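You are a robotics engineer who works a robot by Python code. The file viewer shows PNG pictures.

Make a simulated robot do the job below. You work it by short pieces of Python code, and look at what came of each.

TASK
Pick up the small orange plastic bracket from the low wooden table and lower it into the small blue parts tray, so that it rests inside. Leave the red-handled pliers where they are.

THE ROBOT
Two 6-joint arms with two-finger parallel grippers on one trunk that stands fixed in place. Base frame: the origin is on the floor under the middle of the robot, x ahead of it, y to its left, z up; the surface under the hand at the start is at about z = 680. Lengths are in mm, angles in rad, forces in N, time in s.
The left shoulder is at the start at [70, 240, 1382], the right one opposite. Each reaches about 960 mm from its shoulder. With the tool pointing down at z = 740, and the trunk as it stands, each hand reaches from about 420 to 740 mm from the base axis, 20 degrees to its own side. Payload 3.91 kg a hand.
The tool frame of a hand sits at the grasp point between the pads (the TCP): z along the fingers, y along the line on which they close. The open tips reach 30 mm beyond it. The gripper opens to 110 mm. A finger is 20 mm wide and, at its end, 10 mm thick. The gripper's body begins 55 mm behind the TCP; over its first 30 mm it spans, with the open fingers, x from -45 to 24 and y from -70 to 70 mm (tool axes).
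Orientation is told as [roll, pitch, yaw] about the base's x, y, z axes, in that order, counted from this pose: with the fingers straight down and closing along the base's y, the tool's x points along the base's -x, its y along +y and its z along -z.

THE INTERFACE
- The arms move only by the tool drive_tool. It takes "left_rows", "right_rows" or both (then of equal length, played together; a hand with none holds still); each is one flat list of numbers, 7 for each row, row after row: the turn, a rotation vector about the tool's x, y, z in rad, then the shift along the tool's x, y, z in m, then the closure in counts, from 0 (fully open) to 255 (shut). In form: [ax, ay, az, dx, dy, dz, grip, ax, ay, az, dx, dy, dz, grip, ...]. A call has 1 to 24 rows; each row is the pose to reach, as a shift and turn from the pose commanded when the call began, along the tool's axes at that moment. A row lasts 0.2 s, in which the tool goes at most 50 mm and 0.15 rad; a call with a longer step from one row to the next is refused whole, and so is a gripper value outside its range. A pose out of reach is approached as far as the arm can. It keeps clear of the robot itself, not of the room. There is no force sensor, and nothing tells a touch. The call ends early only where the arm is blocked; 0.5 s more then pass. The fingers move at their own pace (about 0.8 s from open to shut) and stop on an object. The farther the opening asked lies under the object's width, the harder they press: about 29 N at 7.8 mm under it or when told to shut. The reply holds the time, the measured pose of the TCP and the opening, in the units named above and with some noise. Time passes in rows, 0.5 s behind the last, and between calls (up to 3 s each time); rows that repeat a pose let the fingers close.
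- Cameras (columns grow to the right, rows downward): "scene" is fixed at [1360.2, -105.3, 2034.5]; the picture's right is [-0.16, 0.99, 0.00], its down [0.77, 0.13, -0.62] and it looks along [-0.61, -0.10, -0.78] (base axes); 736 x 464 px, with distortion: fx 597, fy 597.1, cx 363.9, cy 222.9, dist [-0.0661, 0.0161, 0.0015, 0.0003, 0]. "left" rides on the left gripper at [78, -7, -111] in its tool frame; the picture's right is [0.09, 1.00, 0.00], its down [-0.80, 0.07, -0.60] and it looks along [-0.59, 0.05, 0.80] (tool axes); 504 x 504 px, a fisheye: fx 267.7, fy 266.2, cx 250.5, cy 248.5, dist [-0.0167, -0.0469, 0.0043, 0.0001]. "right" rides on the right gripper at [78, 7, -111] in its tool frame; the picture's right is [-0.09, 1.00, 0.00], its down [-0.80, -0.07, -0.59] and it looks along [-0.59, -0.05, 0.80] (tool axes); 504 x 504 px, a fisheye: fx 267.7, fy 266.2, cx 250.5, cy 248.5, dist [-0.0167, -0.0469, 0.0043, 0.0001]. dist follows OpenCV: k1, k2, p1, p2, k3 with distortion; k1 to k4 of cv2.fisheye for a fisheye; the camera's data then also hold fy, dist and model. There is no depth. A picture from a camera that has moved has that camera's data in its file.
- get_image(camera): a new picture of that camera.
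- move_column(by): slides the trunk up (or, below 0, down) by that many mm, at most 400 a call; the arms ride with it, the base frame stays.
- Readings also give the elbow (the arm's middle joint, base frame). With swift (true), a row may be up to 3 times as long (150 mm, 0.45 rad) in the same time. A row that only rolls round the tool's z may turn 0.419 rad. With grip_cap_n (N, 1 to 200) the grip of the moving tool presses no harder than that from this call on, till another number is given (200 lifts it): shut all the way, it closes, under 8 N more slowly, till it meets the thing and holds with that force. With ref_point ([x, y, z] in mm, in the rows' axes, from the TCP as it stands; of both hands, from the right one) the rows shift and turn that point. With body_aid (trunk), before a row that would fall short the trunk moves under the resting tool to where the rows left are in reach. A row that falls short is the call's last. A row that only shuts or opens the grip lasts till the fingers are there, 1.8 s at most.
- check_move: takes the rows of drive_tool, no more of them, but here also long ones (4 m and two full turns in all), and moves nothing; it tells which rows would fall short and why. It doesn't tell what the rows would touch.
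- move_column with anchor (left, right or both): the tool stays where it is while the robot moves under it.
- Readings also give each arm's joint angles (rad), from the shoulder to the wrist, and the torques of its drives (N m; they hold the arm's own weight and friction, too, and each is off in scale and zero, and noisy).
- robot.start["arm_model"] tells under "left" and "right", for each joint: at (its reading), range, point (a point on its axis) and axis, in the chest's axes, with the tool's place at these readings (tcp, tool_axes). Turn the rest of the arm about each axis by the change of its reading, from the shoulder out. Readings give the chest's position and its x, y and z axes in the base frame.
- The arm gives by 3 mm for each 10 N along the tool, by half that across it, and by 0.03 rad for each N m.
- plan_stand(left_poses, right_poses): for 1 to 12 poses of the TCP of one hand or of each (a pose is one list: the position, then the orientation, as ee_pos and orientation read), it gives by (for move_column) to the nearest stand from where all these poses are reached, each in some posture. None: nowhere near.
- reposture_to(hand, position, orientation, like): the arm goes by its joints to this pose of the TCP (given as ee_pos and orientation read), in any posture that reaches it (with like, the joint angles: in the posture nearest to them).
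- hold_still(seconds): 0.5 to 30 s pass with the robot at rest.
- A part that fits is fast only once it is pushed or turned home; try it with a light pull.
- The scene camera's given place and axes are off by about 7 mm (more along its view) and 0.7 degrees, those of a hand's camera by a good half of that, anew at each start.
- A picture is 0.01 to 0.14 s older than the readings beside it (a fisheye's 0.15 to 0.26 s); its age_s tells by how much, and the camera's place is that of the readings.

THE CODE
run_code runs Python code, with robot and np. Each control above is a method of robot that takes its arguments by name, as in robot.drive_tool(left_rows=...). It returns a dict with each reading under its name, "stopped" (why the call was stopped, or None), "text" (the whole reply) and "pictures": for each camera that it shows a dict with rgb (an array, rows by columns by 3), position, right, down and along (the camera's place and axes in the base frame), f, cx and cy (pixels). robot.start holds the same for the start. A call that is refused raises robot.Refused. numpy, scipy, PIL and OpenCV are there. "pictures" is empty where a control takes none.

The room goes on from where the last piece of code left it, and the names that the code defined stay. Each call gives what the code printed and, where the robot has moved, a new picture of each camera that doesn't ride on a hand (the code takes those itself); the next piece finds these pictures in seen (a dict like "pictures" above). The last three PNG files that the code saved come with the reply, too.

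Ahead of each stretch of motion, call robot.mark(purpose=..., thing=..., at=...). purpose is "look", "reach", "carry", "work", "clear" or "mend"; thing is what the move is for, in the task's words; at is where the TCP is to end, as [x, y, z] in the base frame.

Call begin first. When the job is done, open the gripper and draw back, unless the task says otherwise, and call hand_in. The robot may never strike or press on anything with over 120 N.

Request:
begin()

```text
The code runs in /workdir/runs/start0.
t: 0.0
left_ee_pos: [724.2, 238.5, 981.2]
left_orientation: [0.0, 0.001, 0.0]
left_finger_gap: 110.1
left_joint angles: [0.764, 0.002, 0.0, 1.066, 0.002, -1.831, -0.002]
left_joint torques: [23.13, -2.4, 0.94, 10.18, 0.15, -0.34, 0.08]
left_elbow: [368.3, 243.1, 1103.5]
right_ee_pos: [285.9, -880.3, 978.8]
right_orientation: [0.002, 0.003, 0.0]
right_finger_gap: 110.1
right_joint angles: [-0.756, 1.559, 0.0, 0.937, -1.07, 0.977, 2.349]
right_joint torques: [6.33, 15.59, 0.06, -2.21, -0.14, 0.01, 0.0]
right_elbow: [80.8, -652.2, 1366.4]
trunk travel left (down, up): [-877.0, 63.0]
chest position: [4.1, -2.7, 1381.1]
chest axes: [[1.0, 0.0002, -0.0027], [-0.0002, 1.0, 0.0021], [0.0027, -0.0021, 1.0]]
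at 0 s; pictures: scene
```

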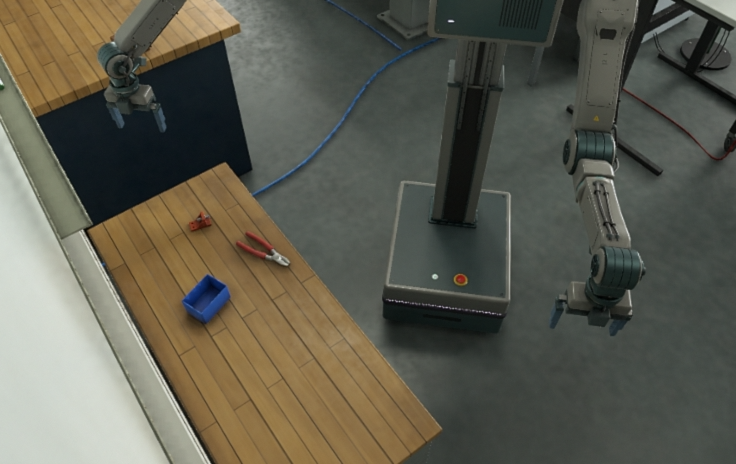

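```python
import cv2, json
from PIL import Image
print({k:v for k,v in robot.start.items() if k not in('pictures','text')})
sc=robot.start['pictures']['scene']
print({k:v for k,v in sc.items() if k!='rgb'})
im=sc['rgb']
Image.fromarray(im[180:340,160:320]).resize((960,960),Image.BICUBIC).save('a.png')
r=robot.get_image(camera='right'); p=r['pictures']['right']; Image.fromarray(p['rgb']).resize((1008,1008),Image.BICUBIC).save('b.png'); print({k:v for k,v in p.items() if k!='rgb'})
r0=p
r=robot.get_image(camera='left'); p=r['pictures']['left']; Image.fromarray(p['rgb']).resize((1008,1008),Image.BICUBIC).save('c.png'); print({k:v for k,v in p.items() if k!='rgb'})
l0=p
```

```text
{'stopped': None, 't': 0.0, 'left_ee_pos': [724.2, 238.5, 981.2], 'left_orientation': [0.0, 0.001, 0.0], 'left_finger_gap': 110.1, 'left_joint angles': [0.764, 0.002, 0.0, 1.066, 0.002, -1.831, -0.002], 'left_joint torques': [23.13, -2.4, 0.94, 10.18, 0.15, -0.34, 0.08], 'left_elbow': [368.3, 243.1, 1103.5], 'right_ee_pos': [285.9, -880.3, 978.8], 'right_orientation': [0.002, 0.003, 0.0], 'right_finger_gap': 110.1, 'right_joint angles': [-0.756, 1.559, 0.0, 0.937, -1.07, 0.977, 2.349], 'right_joint torques': [6.33, 15.59, 0.06, -2.21, -0.14, 0.01, 0.0], 'right_elbow': [80.8, -652.2, 1366.4], 'trunk travel left (down, up)': [-877.0, 63.0], 'chest position': [4.1, -2.7, 1381.1], 'chest axes': [[1.0, 0.0002, -0.0027], [-0.0002, 1.0, 0.0021], [0.0027, -0.0021, 1.0]], 'arm_model': {'left': {'at': [0.7648, 0.00209, 0.0, 1.06709, 0.00244, -1.83015, -0.00105], 'range': [[-1.15192, 2.96706], [-0.40143, 2.56563], [0.0, 0.0], [0.03491, 2.51327], [-2.86234, 2.86234], [-2.00713, 2.00713], [-3.00197, 3.00197]], 'point': [[66.3, 168.7, 0.5], [66.3, 242.9, 0.4], [151.7, 243.0, -88.2], [365.4, 243.2, -280.8], [481.8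, 243.4, -270.1], [718.2, 243.8, -206.3], [718.4, 243.6, -261.3]], 'axis': [[0.0, -1.0, 0.0021], [0.7197, 0.0015, 0.6943], [0.0, 0.0, 0.0], [0.0014, -1.0, 0.0006], [-0.9654, -0.0016, -0.2606], [0.0008, -1.0, 0.003], [-0.0044, 0.003, 1.0]], 'slides': [False, False, False, False, False, False, False], 'tcp': [719.0, 243.2, -396.3], 'tool_axes': [[-1.0, 0.0002, -0.0044], [0.0002, 1.0, -0.003], [0.0044, -0.003, -1.0]]}, 'right': {'at': [-0.75573, 1.55945, 0.0, 0.93811, -1.06936, 0.97808, 2.34852], 'range': [[-1.15192, 2.96706], [-0.40143, 2.56563], [0.0, 0.0], [0.03491, 2.51327], [-2.86234, 2.86234], [-2.00713, 2.00713], [-3.00197, 3.00197]], 'point': [[66.3, -162.9, 1.2], [66.3, -237.1, 1.4], [65.4, -360.1, 0.6], [77.7, -647.1, -14.8], [136.2, -731.4, -70.8], [279.1, -876.5, -206.7], [279.3, -876.6, -261.7]], 'axis': [[0.0, -1.0, 0.0021], [-0.7296, 0.0015, 0.6838], [0.0, 0.0, 0.0], [0.6838, -0.0099, 0.7296], [0.5838, -0.5925, -0.5551], [0.7126, 0.7016, 0.0006], [0.0034, -0.0026, -1.0]], 'slides': [False, False, False, False, False, False, False], 'tcp': [279.8, -877.0, -396.7], 'tool_axes': [[-1.0, 0.0001, -0.0034], [0.0001, 1.0, -0.0026], [0.0034, -0.0026, -1.0]]}}}
{'position': array([1360.2, -105.3, 2034.5]), 'right': array([-0.164 ,  0.9865,  0.    ]), 'down': array([ 0.7729,  0.1285, -0.6214]), 'along': array([-0.6129, -0.1019, -0.7835]), 'f': 597.0, 'cx': 363.9, 'cy': 222.9, 'fy': 597.1, 'dist': array([-0.0661,  0.0161,  0.0015,  0.0003,  0.    ]), 'model': 'radial', 'age_s': 0.013}
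{'position': array([ 207.2, -874.9, 1088.4]), 'right': array([0.0884, 0.9961, 0.001 ]), 'down': array([ 0.803 , -0.0718,  0.5916]), 'along': array([ 0.5894, -0.0515, -0.8062]), 'f': 267.7, 'cx': 250.5, 'cy': 248.5, 'fy': 266.2, 'dist': array([-0.0167, -0.0469,  0.0043,  0.0001]), 'model': 'fisheye', 'age_s': 0.237}
{'position': array([ 645.9,  233. , 1092.2]), 'right': array([-0.0878,  0.9961,  0.0023]), 'down': array([0.8013, 0.0692, 0.5942]), 'along': array([ 0.5918,  0.054 , -0.8043]), 'f': 267.7, 'cx': 250.5, 'cy': 248.5, 'fy': 266.2, 'dist': array([-0.0167, -0.0469,  0.0043,  0.0001]), 'model': 'fisheye', 'age_s': 0.228}
at 0 s; pictures: a.png, b.png, c.png
```

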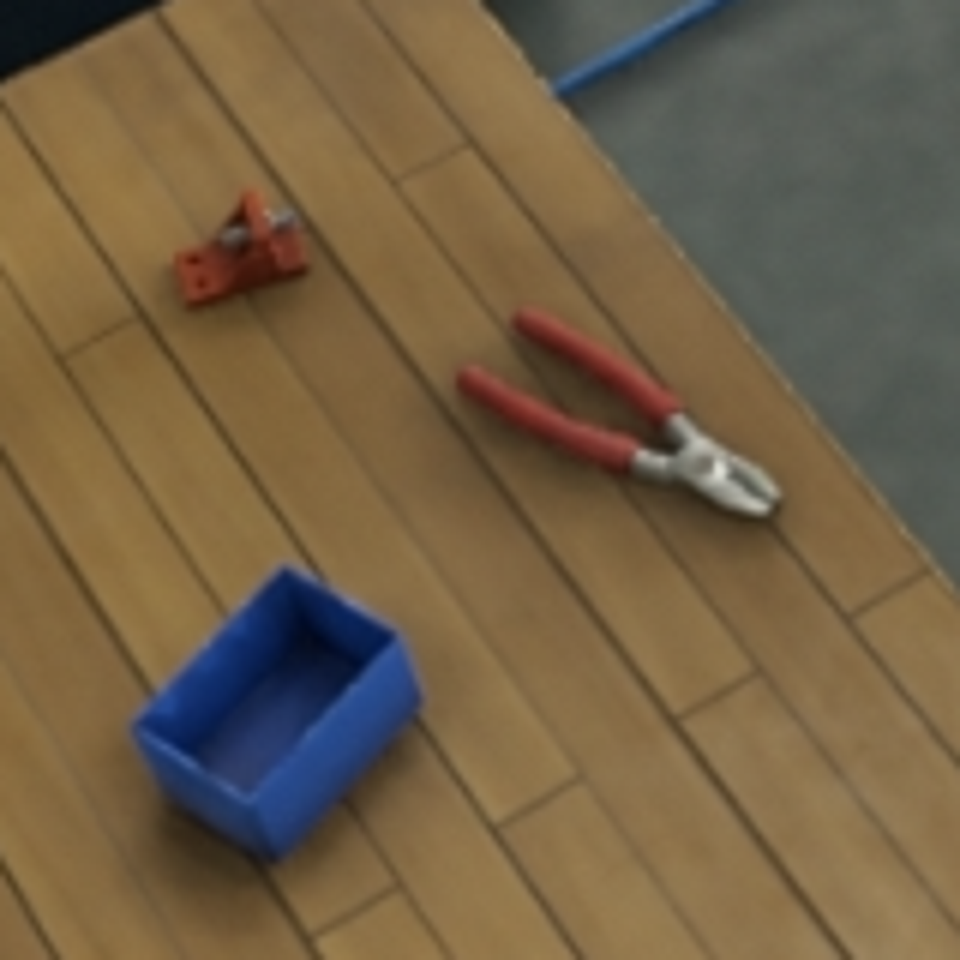

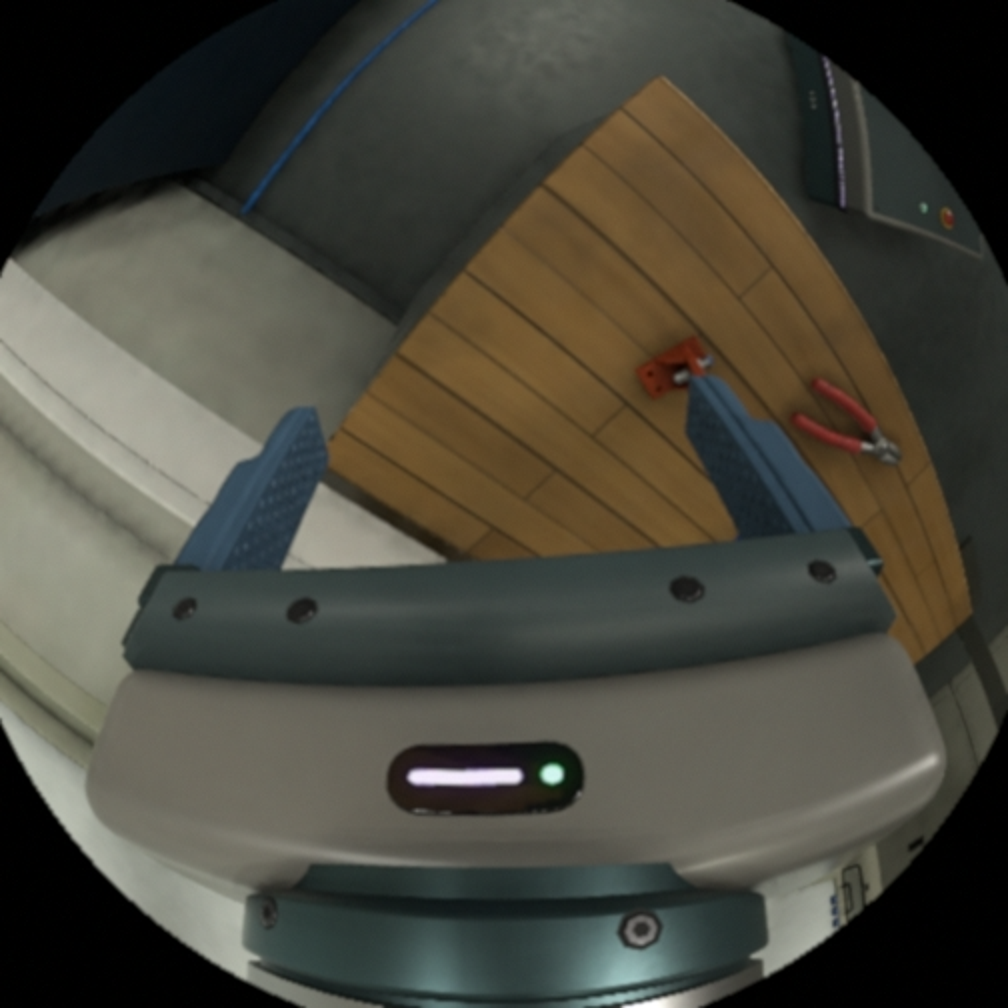

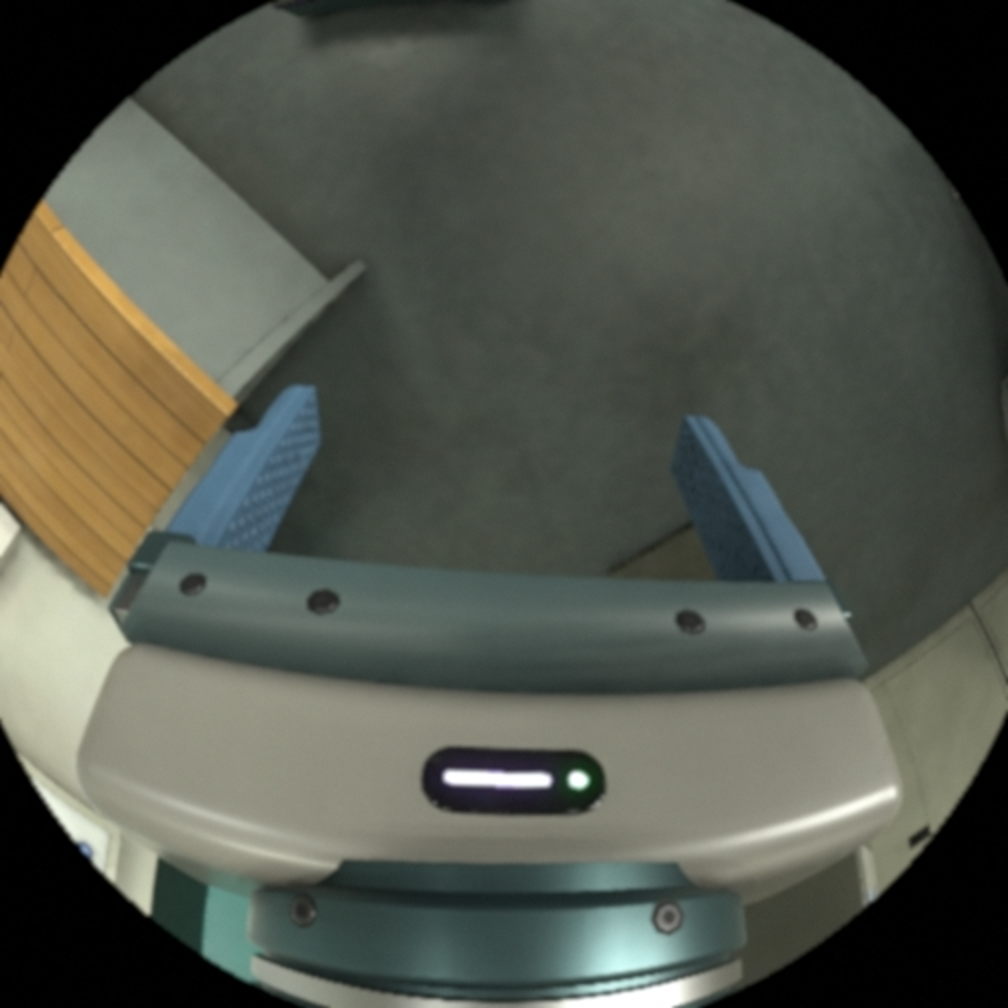

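```python
def ray(p,u,v):
    K=np.array([[p['f'],0,p['cx']],[0,p['fy'],p['cy']],[0,0,1.]])
    pt=np.array([[[u,v]]],float)
    if p['model']=='fisheye': n=cv2.fisheye.undistortPoints(pt,K,np.array(p['dist'],float))[0,0]
    else: n=cv2.undistortPoints(pt,K,np.array(p['dist'],float))[0,0]
    d=n[0]*p['right']+n[1]*p['down']+p['along']
    return np.array(p['position'],float),d/np.linalg.norm(d)
def proj(p,X):
    X=np.atleast_2d(X)-p['position']
    c=np.stack([X@p['right'],X@p['down'],X@p['along']],1)
    K=np.array([[p['f'],0,p['cx']],[0,p['fy'],p['cy']],[0,0,1.]])
    if p['model']=='fisheye': return cv2.fisheye.projectPoints(c[None],np.zeros(3),np.zeros(3),K,np.array(p['dist'],float))[0][0]
    return cv2.projectPoints(c,np.zeros(3),np.zeros(3),K,np.array(p['dist'],float))[0][:,0]
def onz(p,u,v,z):
    o,d=ray(p,u,v); return o+d*(z-o[2])/d[2]
def tri(*rs):
    A=sum(np.eye(3)-np.outer(d,d) for o,d in rs); b=sum((np.eye(3)-np.outer(d,d))@o for o,d in rs)
    X=np.linalg.solve(A,b); return X.round(1),[round(np.linalg.norm(np.cross(X-o,d)),1) for o,d in rs]
A=lambda x,y:(160+(x+.5)/6-.5,180+(y+.5)/6-.5)
B=lambda x,y:((x+.5)/2-.5,(y+.5)/2-.5)
for n,a,b in [('corner',(225.5,162),B(662,76)),('corner2',(86,230),B(330,440)),('h1',A(522,318),B(817,385)),('h2',A(467,380),B(798,419)),('tip',A(775,505),B(897,457)),('hole1',A(202,282),B(658,388)),('hole2',A(190,262),B(650,373)),('joint',A(398,183),B(742,296)),('joint',A(468,146),B(771,268)),('j3',A(64,359),B(595,436)),('j4',A(135,318),B(627,405))]:
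    print(n,tri(ray(sc,*a),ray(r0,*b)))
def crop(p,box,s,name):
    x0,y0,x1,y1=box
    Image.fromarray(p['rgb'][y0:y1,x0:x1]).resize(((x1-x0)*s,(y1-y0)*s),Image.BICUBIC).save(name)
crop(sc,(180,200,222,242),22,'a.png')
crop(r0,(305,155,375,225),14,'b.png')
crop(sc,(172,265,242,335),14,'c.png')
```

```text
corner (array([ 131.3, -751.2,  684.3]), [np.float64(2.1), np.float64(2.1)])
corner2 (array([  445.2, -1075. ,   657.5]), [np.float64(13.7), np.float64(13.7)])
h1 (array([ 396.6, -602.2,  690.6]), [np.float64(2.0), np.float64(2.0)])
h2 (array([ 434.2, -617.1,  688.8]), [np.float64(3.2), np.float64(3.2)])
tip (array([ 482.1, -459.2,  689.6]), [np.float64(0.1), np.float64(0.1)])
hole1 (array([ 399. , -761.4,  687.6]), [np.float64(2.5), np.float64(2.5)])
hole2 (array([ 386.3, -770.3,  686.4]), [np.float64(4.4), np.float64(4.4)])
joint (array([ 318.4, -688.8,  682. ]), [np.float64(3.5), np.float64(3.5)])
joint (array([ 291.1, -662. ,  682.9]), [np.float64(2.6), np.float64(2.6)])
j3 (array([ 448.1, -814.9,  678.4]), [np.float64(3.0), np.float64(3.0)])
j4 (array([ 418.9, -788. ,  679.7]), [np.float64(4.4), np.float64(4.4)])
at 0 s; pictures: a.png, b.png, c.png
```

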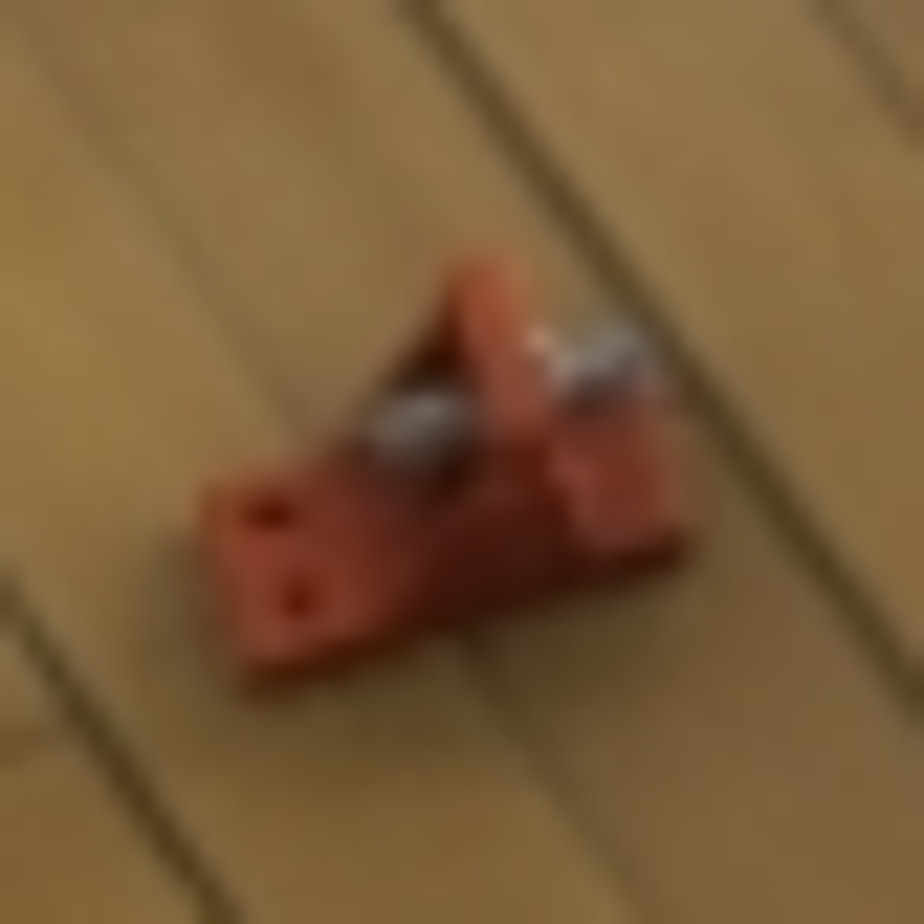

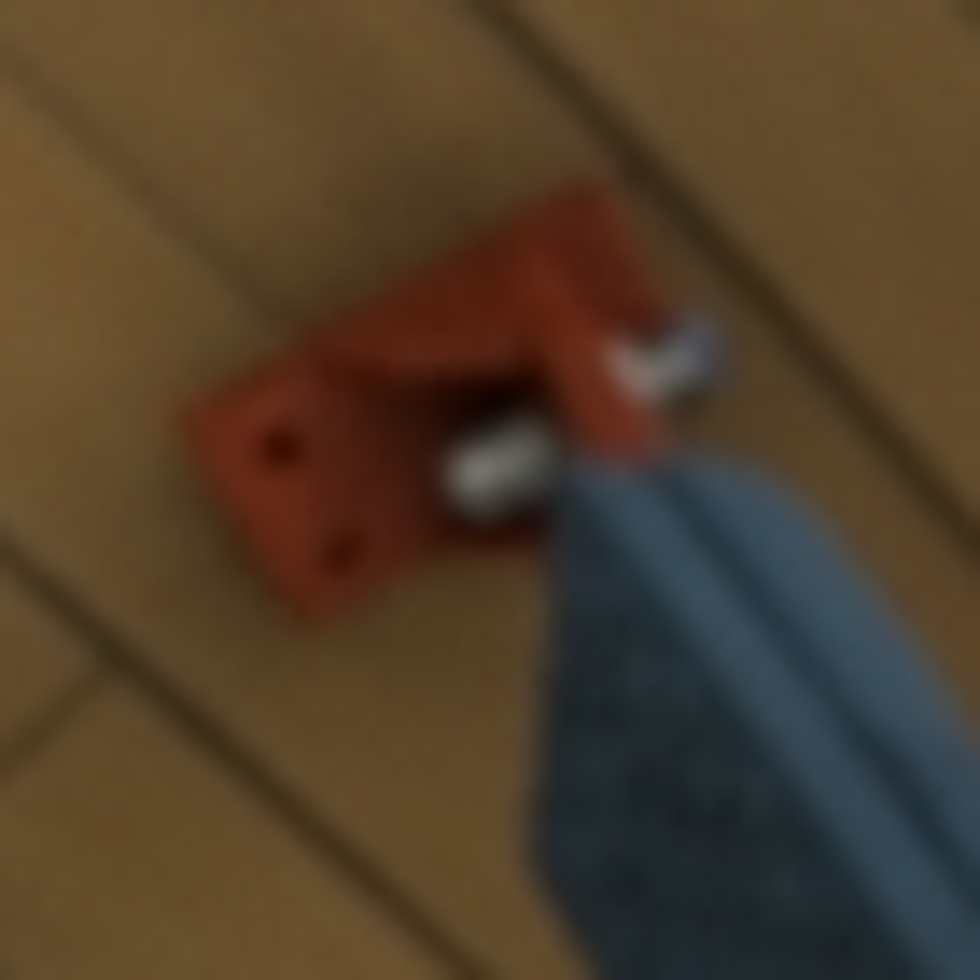

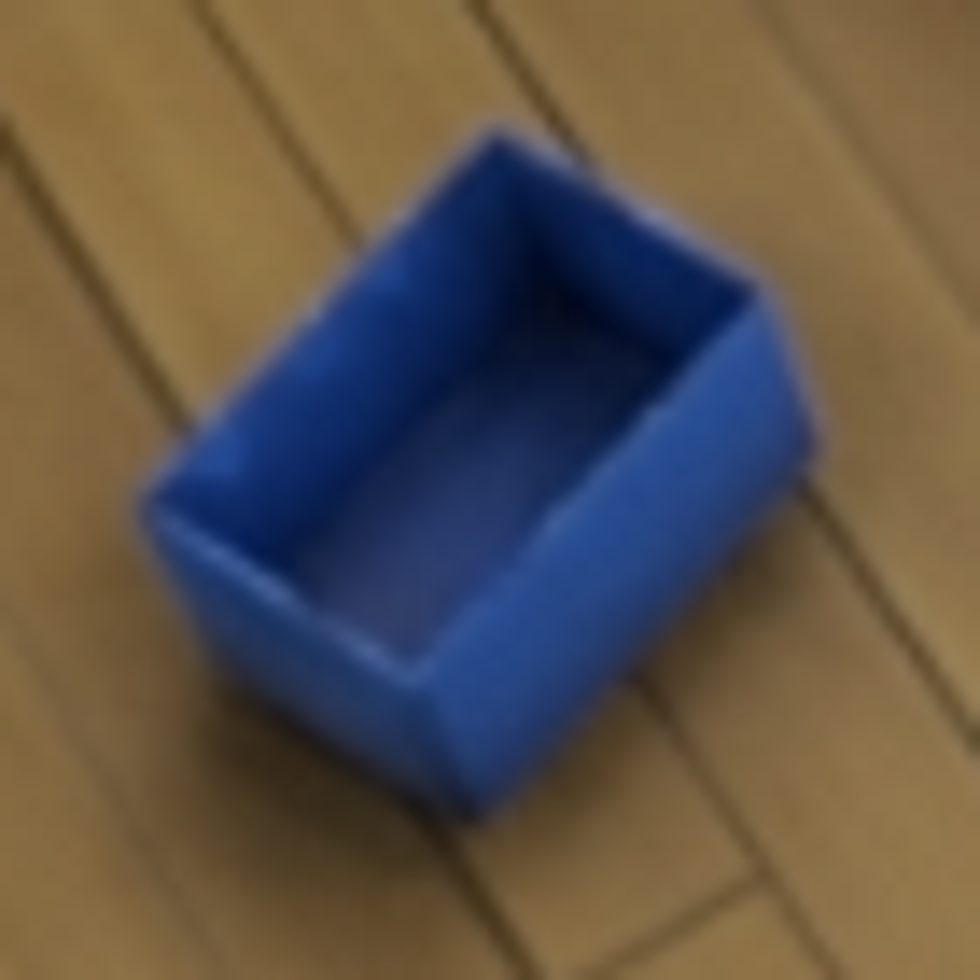

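```python
def C(box,s): return lambda x,y:(box[0]+(x+.5)/s-.5,box[1]+(y+.5)/s-.5)
a=C((180,200),22); b=C((305,155),14); c=C((172,265),14)
print('scene bracket')
for n,q in [('nearL',(250,672)),('farL',(200,490)),('nearR',(690,530))]: print(n,onz(sc,*a(*q),686).round(1))
print('right bracket')
for n,q in [('farL',(180,420)),('nearL',(305,630)),('farR',(595,180))]: print(n,onz(r0,*b(*q),686).round(1))
print('top far',tri(ray(sc,*a(475,265)),ray(r0,*b(535,270))))
print('top near',tri(ray(sc,*a(525,440)),ray(r0,*b(640,455))))
print('bolt L',tri(ray(sc,*a(410,430)),ray(r0,*b(485,475))))
print('bolt R',tri(ray(sc,*a(620,360)),ray(r0,*b(695,352))))
print('tray bottoms')
for q in [(475,825),(820,450),(215,665)]: print(onz(sc,*c(*q),680).round(1))
for z in (730,740,750):
    print(z,[onz(sc,*c(*q),z).round(1) for q in [(412,680),(765,287),(497,127),(140,507)]])
```

```text
scene bracket
nearL [ 412.5 -766.7  686. ]
farL [ 384.5 -783.7  686. ]
nearR [ 380.3 -717.1  686. ]
right bracket
farL [ 380.4 -779.3  686. ]
nearL [ 409.2 -762.7  686. ]
farR [ 350.8 -728.9  686. ]
top far (array([ 355.9, -746.6,  708. ]), [np.float64(3.8), np.float64(3.8)])
top near (array([ 380.7, -731.3,  705.1]), [np.float64(4.2), np.float64(4.2)])
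bolt L (array([ 382.2, -748.7,  704.2]), [np.float64(2.4), np.float64(2.4)])
bolt R (array([ 366.8, -724.4,  705.4]), [np.float64(2.8), np.float64(2.8)])
tray bottoms
[ 692.3 -629.   680. ]
[ 604.4 -590.1  680. ]
[ 668.3 -688.   680. ]
730 [array([ 690.8, -630.3,  730. ]), array([ 600.2, -592.7,  730. ]), array([ 574.6, -653.4,  730. ]), array([ 664.8, -691.3,  730. ])]
740 [array([ 695.9, -626.3,  740. ]), array([ 606.1, -589. ,  740. ]), array([ 580.6, -649.2,  740. ]), array([ 670.1, -686.8,  740. ])]
750 [array([ 701. , -622.3,  750. ]), array([ 611.9, -585.3,  750. ]), array([ 586.7, -645. ,  750. ]), array([ 675.5, -682.3,  750. ])]
at 0 s; pictures: none, as the robot has not moved
```

```python
from scipy.spatial.transform import Rotation as Rot
R0=np.diag([-1.,1,-1])
def Rof(o): return Rot.from_euler('xyz',o).as_matrix()@R0
def tool_cam(p,pos,ori):
    R=Rof(ori); q=dict(p); q['position']=R.T@(p['position']-np.array(pos))
    for k in('right','down','along'): q[k]=R.T@p[k]
    return q
rt=tool_cam(r0,robot.start['right_ee_pos'],robot.start['right_orientation'])
print({k:rt[k] for k in('position','right','down','along')})
crop(r0,(60,190,180,310),8,'a.png')
crop(r0,(330,170,450,290),8,'b.png')
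crop(sc,(95,70,185,145),10,'c.png')
for y in(-55,-65,55,65):
    for x in (10,-10):
        print(x,y,proj(rt,np.array([[x,y,z] for z in(30,0,-25,-55)],float)).round(1).tolist())
```

```text
{'position': array([  79.02844536,    5.61871587, -109.35238843]), 'right': array([-8.83966022e-02,  9.96100538e-01,  7.27006100e-04]), 'down': array([-0.80122159, -0.07061184, -0.59414875]), 'along': array([-0.59181594, -0.05310875,  0.80432357])}
10 -55 [[162.0, 210.8], [146.6, 238.2], [130.6, 269.3], [107.6, 320.0]]
-10 -55 [[169.7, 237.5], [157.4, 267.3], [145.0, 299.5], [128.3, 348.8]]
10 -65 [[147.5, 212.6], [130.5, 239.8], [113.1, 270.2], [88.7, 318.7]]
-10 -65 [[155.9, 238.7], [142.0, 268.1], [128.3, 299.5], [110.1, 346.9]]
10 55 [[343.5, 196.8], [360.4, 222.6], [378.4, 252.4], [405.3, 302.8]]
-10 55 [[340.7, 225.0], [355.2, 253.7], [369.8, 285.3], [390.0, 334.9]]
10 65 [[358.7, 196.4], [377.6, 221.7], [397.4, 250.7], [426.1, 298.8]]
-10 65 [[355.2, 224.2], [371.4, 252.4], [387.6, 283.1], [409.5, 330.6]]
at 0 s; pictures: a.png, b.png, c.png
```

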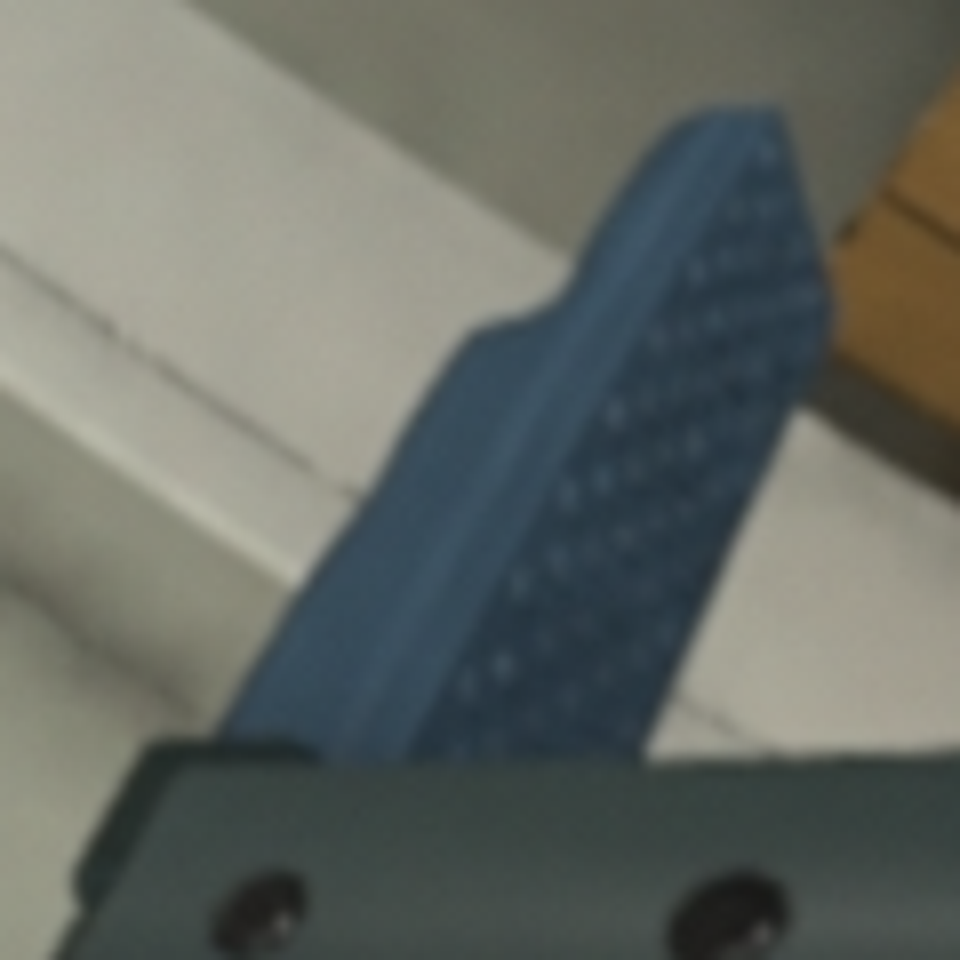

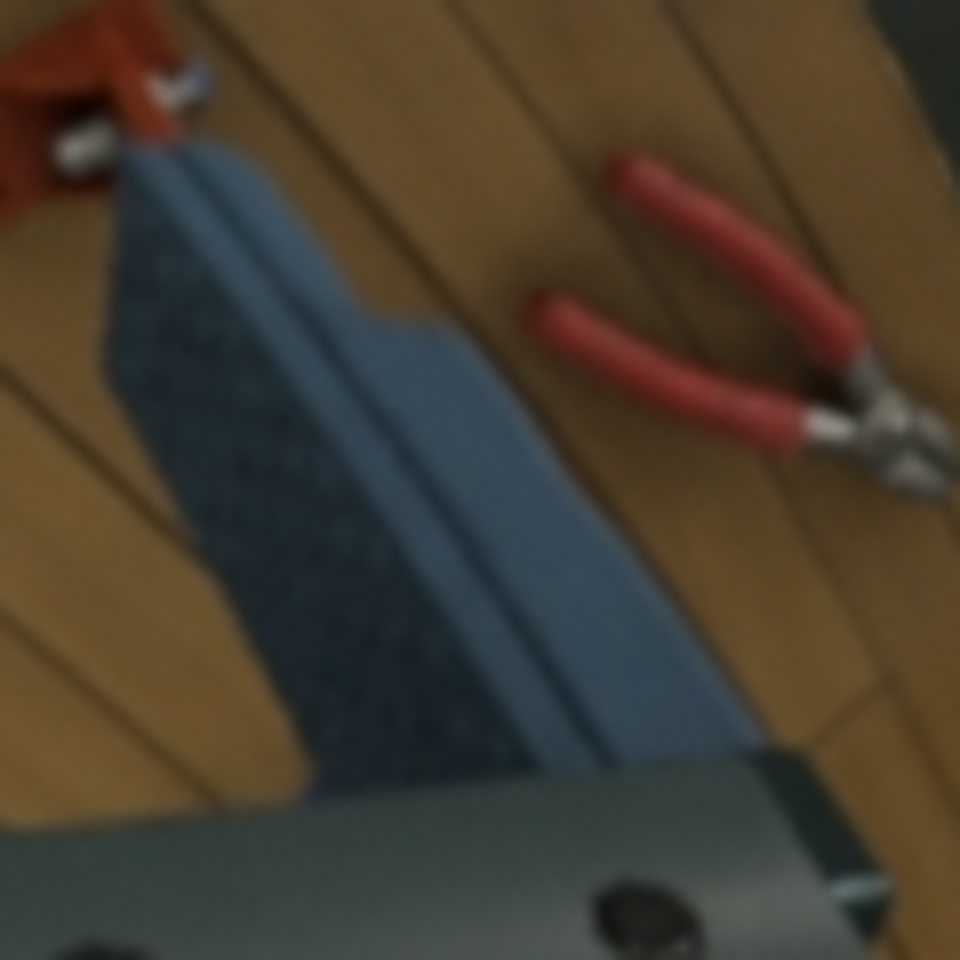

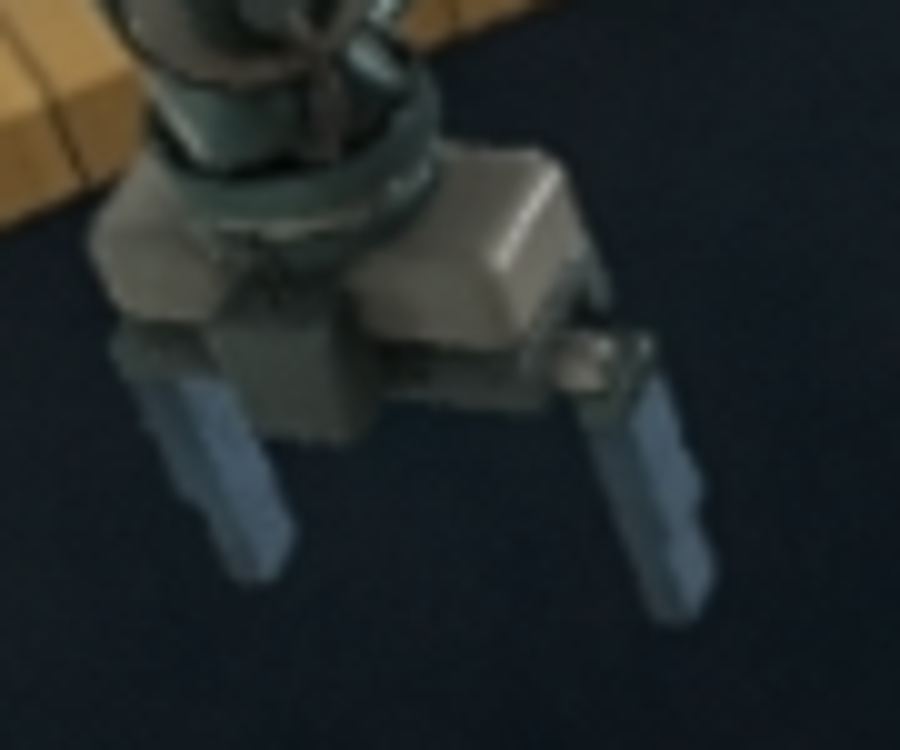

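```python
yg=np.radians(31.8); yp=np.radians(67.4)
poses=[[373,-738,728,0,0,yg],[373,-738,820,0,0,yg],[635,-640,820,0,0,yp],[635,-640,728,0,0,yp],[635,-640,860,0,0,yp]]
print(robot.plan_stand(right_poses=poses)['text'])
def avg(cam,n=8):
    ps=[robot.get_image(camera=cam)['pictures'][cam] for i in range(n)]
    p=dict(ps[-1]); p['rgb']=np.mean([q['rgb'] for q in ps],0).round().astype(np.uint8)
    for k in('position','right','down','along'): p[k]=np.mean([q[k] for q in ps],0)
    return p
# calibrate the hand camera on the finger tips
from scipy.optimize import least_squares
fa=C((60,190),8); fb=C((330,170),8)
obs=np.array([fa(782,106),fa(834,318),fb(124,150),fb(103,368)])
P3=np.array([[10,-55,30],[-10,-55,30],[10,55,30],[-10,55,30]],float)
def adj(p,x):
    q=dict(p); Rm=Rot.from_rotvec(x[3:6]).as_matrix(); q['position']=p['position']+x[:3]
    for k in('right','down','along'): q[k]=Rm@p[k]
    return q
def res(x): return np.r_[((proj(adj(rt,x),P3)-obs)/0.7).ravel(),x[:3]/3,x[3:]/0.006]
s=least_squares(res,np.zeros(6)); print(s.x.round(4),res(s.x).round(2))
rtc=adj(rt,s.x)
def onx(p,u,v,x):
    o,d=ray(p,u,v); return o+d*(x-o[0])/d[0]
for q in [(782,106),(700,108),(655,150),(560,295),(475,332),(355,520),(220,735),(410,755)]: print(onx(rtc,*fa(*q),10).round(1))
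for q in [(124,150),(215,143),(270,185),(365,310),(450,325),(590,510),(765,740),(545,765)]: print(onx(rtc,*fb(*q),10).round(1))
```

```text
by: None
[-6.8668e+00  3.1950e-01  2.8934e+00 -1.2000e-03 -4.6000e-03 -9.0000e-04] [-0.68 -1.08  1.66  1.02 -0.35 -1.52 -0.52  1.89 -2.29  0.11  0.96 -0.21
 -0.76 -0.15]
[ 10.  -54.3  28.8]
[ 10.  -61.7  30.5]
[ 10.  -63.2  24.2]
[ 10.  -63.    4.1]
[ 10.  -68.2   0.6]
[ 10.  -67.9 -19.4]
[ 10.  -68.4 -37.9]
[ 10.  -54.5 -39.7]
[10.  54.7 28.5]
[10.  62.1 29.4]
[10.  63.7 22.1]
[10.  63.4  3.7]
[10.  68.6  1.5]
[ 10.   68.3 -19.5]
[ 10.   69.  -39.8]
[ 10.   55.4 -39.7]
at 0 s; pictures: scene
```

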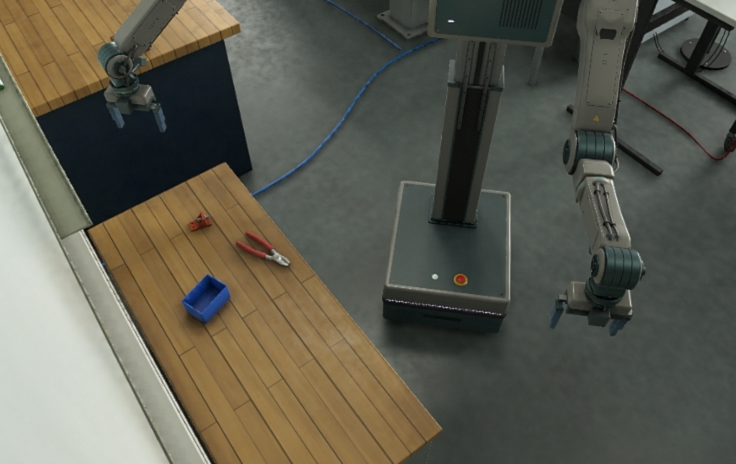

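```python
for p in poses: print(p[:3],robot.plan_stand(right_poses=[p])['text'])
am=robot.start['arm_model']['right']
def fk(q):
    Rm=np.eye(3); t=np.zeros(3); pts=[]
    for i in range(7):
        ax=np.array(am['axis'][i]); pt=np.array(am['point'][i])
        pts.append(Rm@pt+t)
        if np.linalg.norm(ax)<.5: continue
        Ri=Rot.from_rotvec(ax/np.linalg.norm(ax)*(q[i]-am['at'][i])).as_matrix()
        t=t+Rm@(pt-Ri@pt); Rm=Rm@Ri
    return Rm@np.array(am['tcp'])+t, Rm@np.array(am['tool_axes']).T, pts
lo=np.array([r[0] for r in am['range']]);hi=np.array([r[1] for r in am['range']]); idx=[0,1,3,4,5,6]
def ik(pos,R,chest,q0):
    def f(x):
        q=np.zeros(7); q[idx]=x; p,Rr,_=fk(q)
        return np.r_[p+chest-pos,300*Rot.from_matrix(Rr@R.T).as_rotvec()]
    s=least_squares(f,np.array(q0)[idx],bounds=(lo[idx],hi[idx])); q=np.zeros(7); q[idx]=s.x
    return q,np.linalg.norm(s.fun)
for by in (0,-100,-200,-250,-300,-350,-400,-450):
    q=am['at']; print('by',by)
    for p in [[373,-738,979+by,0,0,yg]]+poses:
        q,e=ik(np.array(p[:3]),Rof(p[3:]),np.array([4.1,-2.7,1381.1+by]),q); print('  ',p[:3],q.round(2),round(e,1))
```

```text
[373, -738, 728] by: -200.0
[373, -738, 820] by: -100.0
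[635, -640, 820] by: -300.0
[635, -640, 728] by: -400.0
[635, -640, 860] by: -300.0
by 0
   [373, -738, 979] [-0.71  1.64  0.    1.38 -1.34  0.89  2.34] 0.0
   [373, -738, 728] [ 0.18  0.77  0.    0.62 -2.25  1.08  1.89] 0.0
   [373, -738, 820] [-0.04  0.94  0.    1.02 -2.11  1.23  2.12] 0.0
   [635, -640, 820] [ 0.92  0.53  0.    0.1  -2.8   1.11  1.37] 13.0
   [635, -640, 728] [ 0.81  0.5   0.    0.1  -2.75  0.94  1.38] 55.6
   [635, -640, 860] [ 0.88  0.55  0.    0.29 -2.78  1.27  1.41] 0.0
by -100
   [373, -738, 879] [-0.71  1.64  0.    1.38 -1.34  0.89  2.34] 0.0
   [373, -738, 728] [-0.06  0.96  0.    1.05 -2.09  1.23  2.14] 0.0
   [373, -738, 820] [-0.24  1.2   0.    1.27 -1.86  1.24  2.29] 0.0
   [635, -640, 820] [ 0.76  0.6   0.    0.64 -2.72  1.5   1.5 ] 0.0
   [635, -640, 728] [ 0.94  0.54  0.    0.1  -2.8   1.12  1.37] 9.7
   [635, -640, 860] [ 0.75  0.62  0.    0.76 -2.7   1.61  1.53] 0.0
by -200
   [373, -738, 779] [-0.71  1.64  0.    1.38 -1.34  0.89  2.34] 0.0
   [373, -738, 728] [-1.15  1.89  0.    1.31 -0.81  0.56  2.1 ] 3.9
   [373, -738, 820] [-0.52  1.57  0.    1.36 -1.45  1.1   2.35] 17.6
   [635, -640, 820] [-1.15  2.4   0.    1.18 -0.41  0.7   1.58] 48.9
   [635, -640, 728] [-1.15  2.35  0.    1.32 -0.53  0.5   1.66] 112.6
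   [635, -640, 860] [-1.15  2.42  0.    1.1  -0.37  0.8   1.55] 24.8
by -250
   [373, -738, 729] [-0.71  1.64  0.    1.38 -1.34  0.89  2.34] 0.0
   [373, -738, 728] [-0.73  1.65  0.    1.38 -1.32  0.88  2.33] 0.0
   [373, -738, 820] [-0.38  1.57  0.    1.35 -1.48  1.27  2.34] 35.5
   [635, -640, 820] [-1.15  2.43  0.    1.07 -0.36  0.83  1.54] 19.2
   [635, -640, 728] [-1.15  2.38  0.    1.25 -0.46  0.6   1.62] 76.7
   [635, -640, 860] [-1.15  2.45  0.    0.99 -0.33  0.95  1.52] 0.0
by -300
   [373, -738, 679] [-0.71  1.64  0.    1.38 -1.34  0.89  2.34] 0.0
   [373, -738, 728] [-0.49  1.57  0.    1.36 -1.46  1.13  2.35] 20.9
   [373, -738, 820] [-0.23  1.57  0.    1.33 -1.51  1.43  2.34] 47.7
   [635, -640, 820] [-1.12  2.44  0.    1.   -0.35  0.96  1.52] 0.0
   [635, -640, 728] [-1.15  2.41  0.    1.16 -0.4   0.72  1.57] 43.9
   [635, -640, 860] [-1.04  2.44  0.    1.02 -0.4   1.02  1.55] 0.0
by -350
   [373, -738, 629] [-0.71  1.64  0.    1.38 -1.34  0.89  2.34] 0.0
   [373, -738, 728] [-0.36  1.57  0.    1.34 -1.48  1.29  2.34] 37.9
   [373, -738, 820] [-0.08  1.57  0.    1.32 -1.55  1.59  2.34] 53.8
   [635, -640, 820] [ 0.94  0.71  0.    1.   -2.69  2.01  1.57] 8.4
   [635, -640, 728] [ 0.81  0.69  0.    0.96 -2.67  1.87  1.58] 0.0
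   [635, -640, 860] [ 1.02  0.7   0.    0.94 -2.74  2.01  1.53] 27.0
by -400
   [373, -738, 579] [-0.71  1.64  0.    1.38 -1.34  0.89  2.34] 0.0
   [373, -738, 728] [-0.21  1.57  0.    1.33 -1.51  1.46  2.34] 49.1
   [373, -738, 820] [ 0.08  1.57  0.    1.32 -1.58  1.74  2.34] 53.7
   [635, -640, 820] [ 1.05  0.7   0.    0.92 -2.76  2.01  1.52] 31.3
   [635, -640, 728] [ 0.87  0.7   0.    1.   -2.68  1.96  1.58] 0.0
   [635, -640, 860] [ 1.2   0.67  0.    0.78 -2.86  2.01  1.45] 45.5
by -450
   [373, -738, 529] [-0.71  1.64  0.    1.38 -1.34  0.89  2.34] 0.0
   [373, -738, 728] [-0.05  1.57  0.    1.32 -1.55  1.62  2.34] 54.2
   [373, -738, 820] [ 0.23  1.57  0.    1.33 -1.62  1.88  2.34] 47.3
   [635, -640, 820] [ 1.22  0.68  0.    0.77 -2.86  2.01  1.45] 48.7
   [635, -640, 728] [ 0.95  0.71  0.    0.99 -2.7   2.01  1.56] 12.2
   [635, -640, 860] [ 1.3   0.68  0.    0.73 -2.86  2.01  1.44] 62.3
at 0 s; pictures: scene
```

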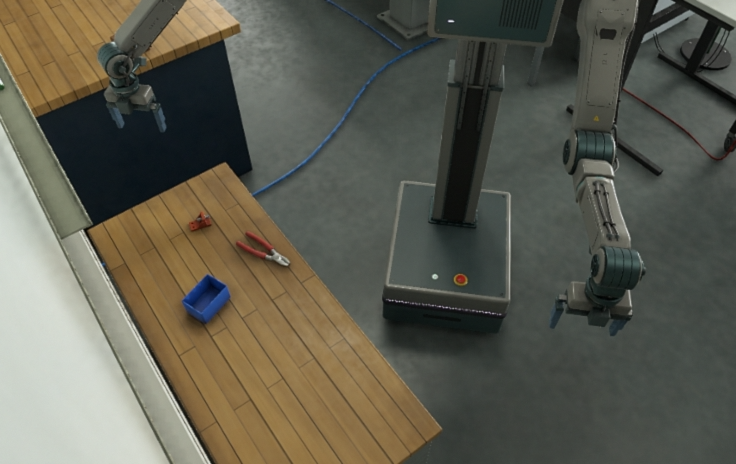

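```python
cmd={'p':np.array([286.,-880.,979.]),'R':Rof([0,0,0])}
def rows_for(poses,grips,base=None):
    base=base or cmd; out=[]
    for (p,R),g in zip(poses,grips):
        rv=Rot.from_matrix(base['R'].T@R).as_rotvec(); d=base['R'].T@(np.array(p)-base['p'])/1000
        out+= [*map(float,rv),*map(float,d),float(g)]
    return out
def Y(y): return Rof([0,0,y])
def chk(ps): 
    r=robot.check_move(right_rows=rows_for(ps,[0]*len(ps))); print(r['text']); return r
for by in (0,-150,-200):
    print('by',by)
    chk([([373,-738,z-by],Y(yg)) for z in(780,728,780)]+[([500,-690,810-by],Y((yg+yp)/2)),([635,-640,810-by],Y(yp)),([635,-640,728-by],Y(yp))])
for by in (-130,-150,-175,-200,-250):
    q=[-0.06,0.96,0,1.05,-2.09,1.23,2.14]; print('by',by)
    for p in [[373,-738,728,0,0,yg],[373,-738,780,0,0,yg],[430,-715,800,0,0,yg+.15],[500,-690,810,0,0,yg+.3],[635,-640,810,0,0,yp],[635,-640,728,0,0,yp],[635,-640,860,0,0,yp]]:
        q,e=ik(np.array(p[:3]),Rof(p[3:]),np.array([4.1,-2.7,1381.1+by]),q); print('  ',p[:3],q.round(2),round(e,1))
```

```text
by 0
right hand would fall short: row 5, 6 (row 5: the arm is stretched; short by 29.0 mm and 0.052 rad; the last pose is in reach with the trunk moved by -150.0 mm; with body_aid the robot looks for a place from which the rows are in reach)
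by -150
right hand would fall short: row 1 (row 1: the arm can't take that pose from this posture; short by 162.0 mm and 0.524 rad; another posture of the arm reaches the last pose; with body_aid the robot looks for a place from which the rows are in reach)
by -200
right hand would fall short: row 1, 2, 3 (row 1: the arm can't take that pose from this posture; short by 164.0 mm and 0.541 rad; another posture of the arm reaches the last pose; with body_aid the robot looks for a place from which the rows are in reach)
by -130
   [373, -738, 728] [-0.11  1.03  0.    1.13 -2.03  1.25  2.19] 0.0
   [373, -738, 780] [-0.22  1.17  0.    1.25 -1.89  1.24  2.28] 0.0
   [430, -715, 800] [ 0.02  1.05  0.    1.24 -2.07  1.43  2.14] 0.0
   [500, -690, 810] [ 0.29  0.89  0.    1.13 -2.3   1.58  1.95] 0.0
   [635, -640, 810] [ 0.75  0.61  0.    0.7  -2.71  1.56  1.51] 0.0
   [635, -640, 728] [ 0.89  0.55  0.    0.26 -2.79  1.25  1.4 ] 0.0
   [635, -640, 860] [ 0.75  0.64  0.    0.83 -2.69  1.68  1.55] 0.0
by -150
   [373, -738, 728] [-0.15  1.08  0.    1.18 -1.98  1.25  2.23] 0.0
   [373, -738, 780] [-0.27  1.23  0.    1.29 -1.82  1.23  2.31] 0.0
   [430, -715, 800] [ 0.    1.09  0.    1.27 -2.03  1.44  2.17] 0.0
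   [500, -690, 810] [ 0.29  0.91  0.    1.17 -2.28  1.61  1.97] 0.0
   [635, -640, 810] [ 0.75  0.62  0.    0.76 -2.7   1.61  1.53] 0.0
   [635, -640, 728] [ 0.82  0.57  0.    0.44 -2.76  1.36  1.45] 0.0
   [635, -640, 860] [ 0.76  0.65  0.    0.87 -2.68  1.73  1.56] 0.0
by -175
   [373, -738, 728] [-0.2   1.15  0.    1.24 -1.91  1.25  2.27] 0.0
   [373, -738, 780] [-0.35  1.33  0.    1.34 -1.72  1.18  2.34] 0.0
   [430, -715, 800] [-0.02  1.15  0.    1.32 -1.97  1.45  2.2 ] 0.0
   [500, -690, 810] [ 0.29  0.95  0.    1.21 -2.25  1.65  2.  ] 0.0
   [635, -640, 810] [ 0.75  0.64  0.    0.82 -2.69  1.67  1.54] 0.0
   [635, -640, 728] [ 0.78  0.59  0.    0.57 -2.73  1.45  1.48] 0.0
   [635, -640, 860] [ 0.77  0.67  0.    0.91 -2.67  1.78  1.57] 0.0
by -200
   [373, -738, 728] [-0.26  1.22  0.    1.29 -1.83  1.23  2.31] 0.0
   [373, -738, 780] [-0.55  1.52  0.    1.38 -1.5   1.02  2.36] 0.0
   [430, -715, 800] [-0.04  1.21  0.    1.35 -1.91  1.46  2.23] 0.0
   [500, -690, 810] [ 0.3   0.98  0.    1.25 -2.22  1.69  2.02] 0.0
   [635, -640, 810] [ 0.76  0.65  0.    0.87 -2.68  1.73  1.56] 0.0
   [635, -640, 728] [ 0.76  0.6   0.    0.67 -2.72  1.53  1.5 ] 0.0
   [635, -640, 860] [ 0.79  0.68  0.    0.94 -2.67  1.83  1.57] 0.0
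by -250
   [373, -738, 728] [-0.51  1.49  0.    1.38 -1.54  1.06  2.36] 0.0
   [373, -738, 780] [-0.49  1.57  0.    1.36 -1.46  1.13  2.35] 21.7
   [430, -715, 800] [-0.66  1.79  0.    1.41 -1.24  0.96  2.25] 0.0
   [500, -690, 810] [-0.94  2.11  0.    1.31 -0.79  0.8   1.97] 0.0
   [635, -640, 810] [-1.15  2.42  0.    1.1  -0.37  0.8   1.55] 24.8
   [635, -640, 728] [-1.15  2.38  0.    1.25 -0.46  0.6   1.62] 76.7
   [635, -640, 860] [-1.15  2.45  0.    0.99 -0.33  0.95  1.52] 0.0
at 0 s; pictures: scene
```

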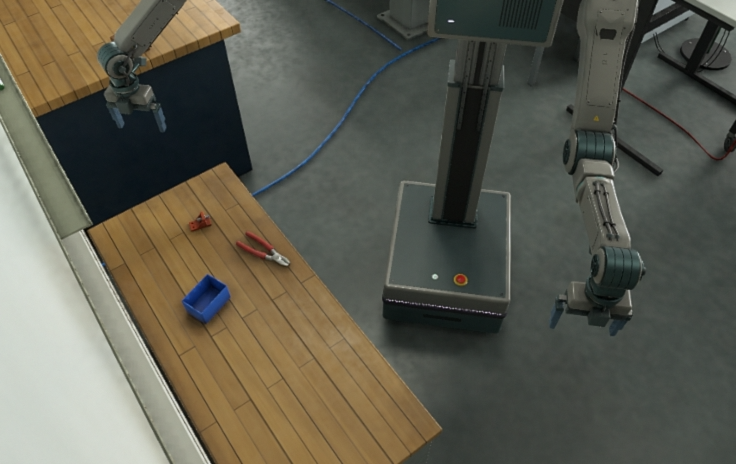

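```python
def bez(pts,t):
    pts=[np.array(p,float) for p in pts]
    while len(pts)>1: pts=[(1-t)*a+t*b for a,b in zip(pts[:-1],pts[1:])]
    return pts[0]
ss=lambda t:t*t*(3-2*t)
def path(pts,R1,n,base=None):
    base=base or cmd; rv=Rot.from_matrix(base['R'].T@R1).as_rotvec()
    return [(bez([base['p']]+pts,ss(i/n)),base['R']@Rot.from_rotvec(rv*ss(i/n)).as_matrix()) for i in range(1,n+1)]
for ctl in ([350,-850,935],[380,-860,940]):
    ps=path([ctl,[373,-738,935]],Y(yg),9)
    q=am['at']
    q=np.array(q)+[.1,-.1,0,0,-.1,.1,0]
    for p,R in ps:
        q,e=ik(p,R,np.array([4.1,-2.7,1381.1]),q); print('  ',p.round(),q.round(2),round(e,1))
    chk(ps)
```

```text
[ 290. -878.  976.] [-0.46  1.42  0.    0.92 -1.39  1.12  2.39] 0.0
   [ 302. -871.  969.] [-0.35  1.36  0.    0.92 -1.51  1.18  2.37] 0.0
   [ 316. -859.  959.] [-0.26  1.31  0.    0.93 -1.62  1.21  2.34] 0.0
   [ 332. -841.  950.] [-0.22  1.28  0.    0.98 -1.69  1.23  2.31] 0.0
   [ 347. -817.  943.] [-0.21  1.25  0.    1.05 -1.74  1.24  2.29] 0.0
   [ 358. -791.  938.] [-0.23  1.25  0.    1.13 -1.77  1.23  2.29] 0.0
   [ 367. -765.  936.] [-0.25  1.25  0.    1.22 -1.79  1.23  2.3 ] 0.0
   [ 371. -746.  935.] [-0.27  1.25  0.    1.28 -1.8   1.22  2.31] 0.0
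   [ 373. -738.  935.] [-0.28  1.25  0.    1.3  -1.81  1.22  2.32] 0.0
every row is in reach
   [ 292. -879.  976.] [-0.42  1.4   0.    0.91 -1.42  1.14  2.39] 0.0
   [ 308. -873.  970.] [-0.26  1.33  0.    0.89 -1.59  1.22  2.36] 0.0
   [ 328. -863.  961.] [-0.14  1.27  0.    0.89 -1.72  1.27  2.32] 0.0
   [ 347. -846.  952.] [-0.08  1.22  0.    0.92 -1.8   1.3   2.28] 0.0
   [ 361. -822.  945.] [-0.09  1.2   0.    0.99 -1.83  1.3   2.26] 0.0
   [ 370. -794.  940.] [-0.14  1.21  0.    1.09 -1.84  1.29  2.27] 0.0
   [ 373. -767.  937.] [-0.2   1.22  0.    1.2  -1.82  1.26  2.29] 0.0
   [ 373. -746.  935.] [-0.26  1.24  0.    1.27 -1.81  1.23  2.31] 0.0
   [ 373. -738.  935.] [-0.28  1.25  0.    1.3  -1.81  1.22  2.32] 0.0
every row is in reach
at 0 s; pictures: scene
```

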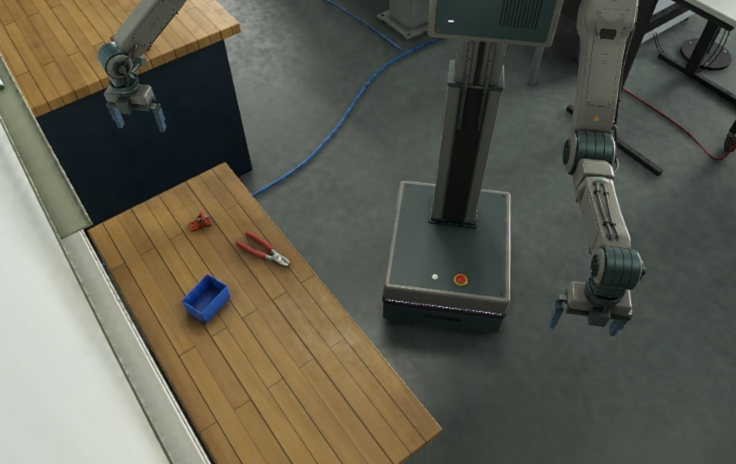

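```python
S0=avg('scene'); V=[]; V.append((avg('right'),robot.start['right_ee_pos'],robot.start['right_orientation'],110))
G=lambda mm:255*(1-mm/110)
def go(ps,grips,**kw):
    if np.isscalar(grips): grips=[grips]*len(ps)
    r=robot.drive_tool(right_rows=rows_for(ps,grips),**kw)
    cmd['p']=np.array(ps[-1][0],float); cmd['R']=ps[-1][1]
    show(r); return r
def show(r): print({k:r[k] for k in r if k.startswith('right') or k in('stopped','t','chest position')})
robot.mark(purpose='reach',thing='small orange plastic bracket',at=[373,-738,728])
ps=path([[350,-850,935],[373,-738,935]],Y(yg),9)
r=go(ps,list(np.linspace(10,G(70),9)))
p=avg('right'); V.append((p,r['right_ee_pos'],r['right_orientation'],r['right_finger_gap']))
Image.fromarray(p['rgb']).resize((1008,1008),Image.BICUBIC).save('a.png')
u,v=proj(p,np.array([378,-744,695.]))[0].round().astype(int); print(u,v)
crop(p,(u-35,v-35,u+35,v+35),14,'b.png')
```

```text
{'stopped': None, 't': 3.1, 'right_ee_pos': [369.5, -736.5, 937.1], 'right_orientation': [0.004, -0.003, 0.551], 'right_finger_gap': 69.7, 'right_joint angles': [-0.363, 1.314, 0.0, 1.342, -1.731, 1.157, 2.346], 'right_joint torques': [6.06, 17.02, 0.22, 0.74, 0.1, -0.01, 0.09], 'right_elbow': [52.0, -638.4, 1277.5], "right joints allow a turn about the tool's z of": [0.524, -5.236], 'chest position': [4.1, -2.3, 1380.8]}
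241 140
at 3 s; pictures: scene, a.png, b.png
```

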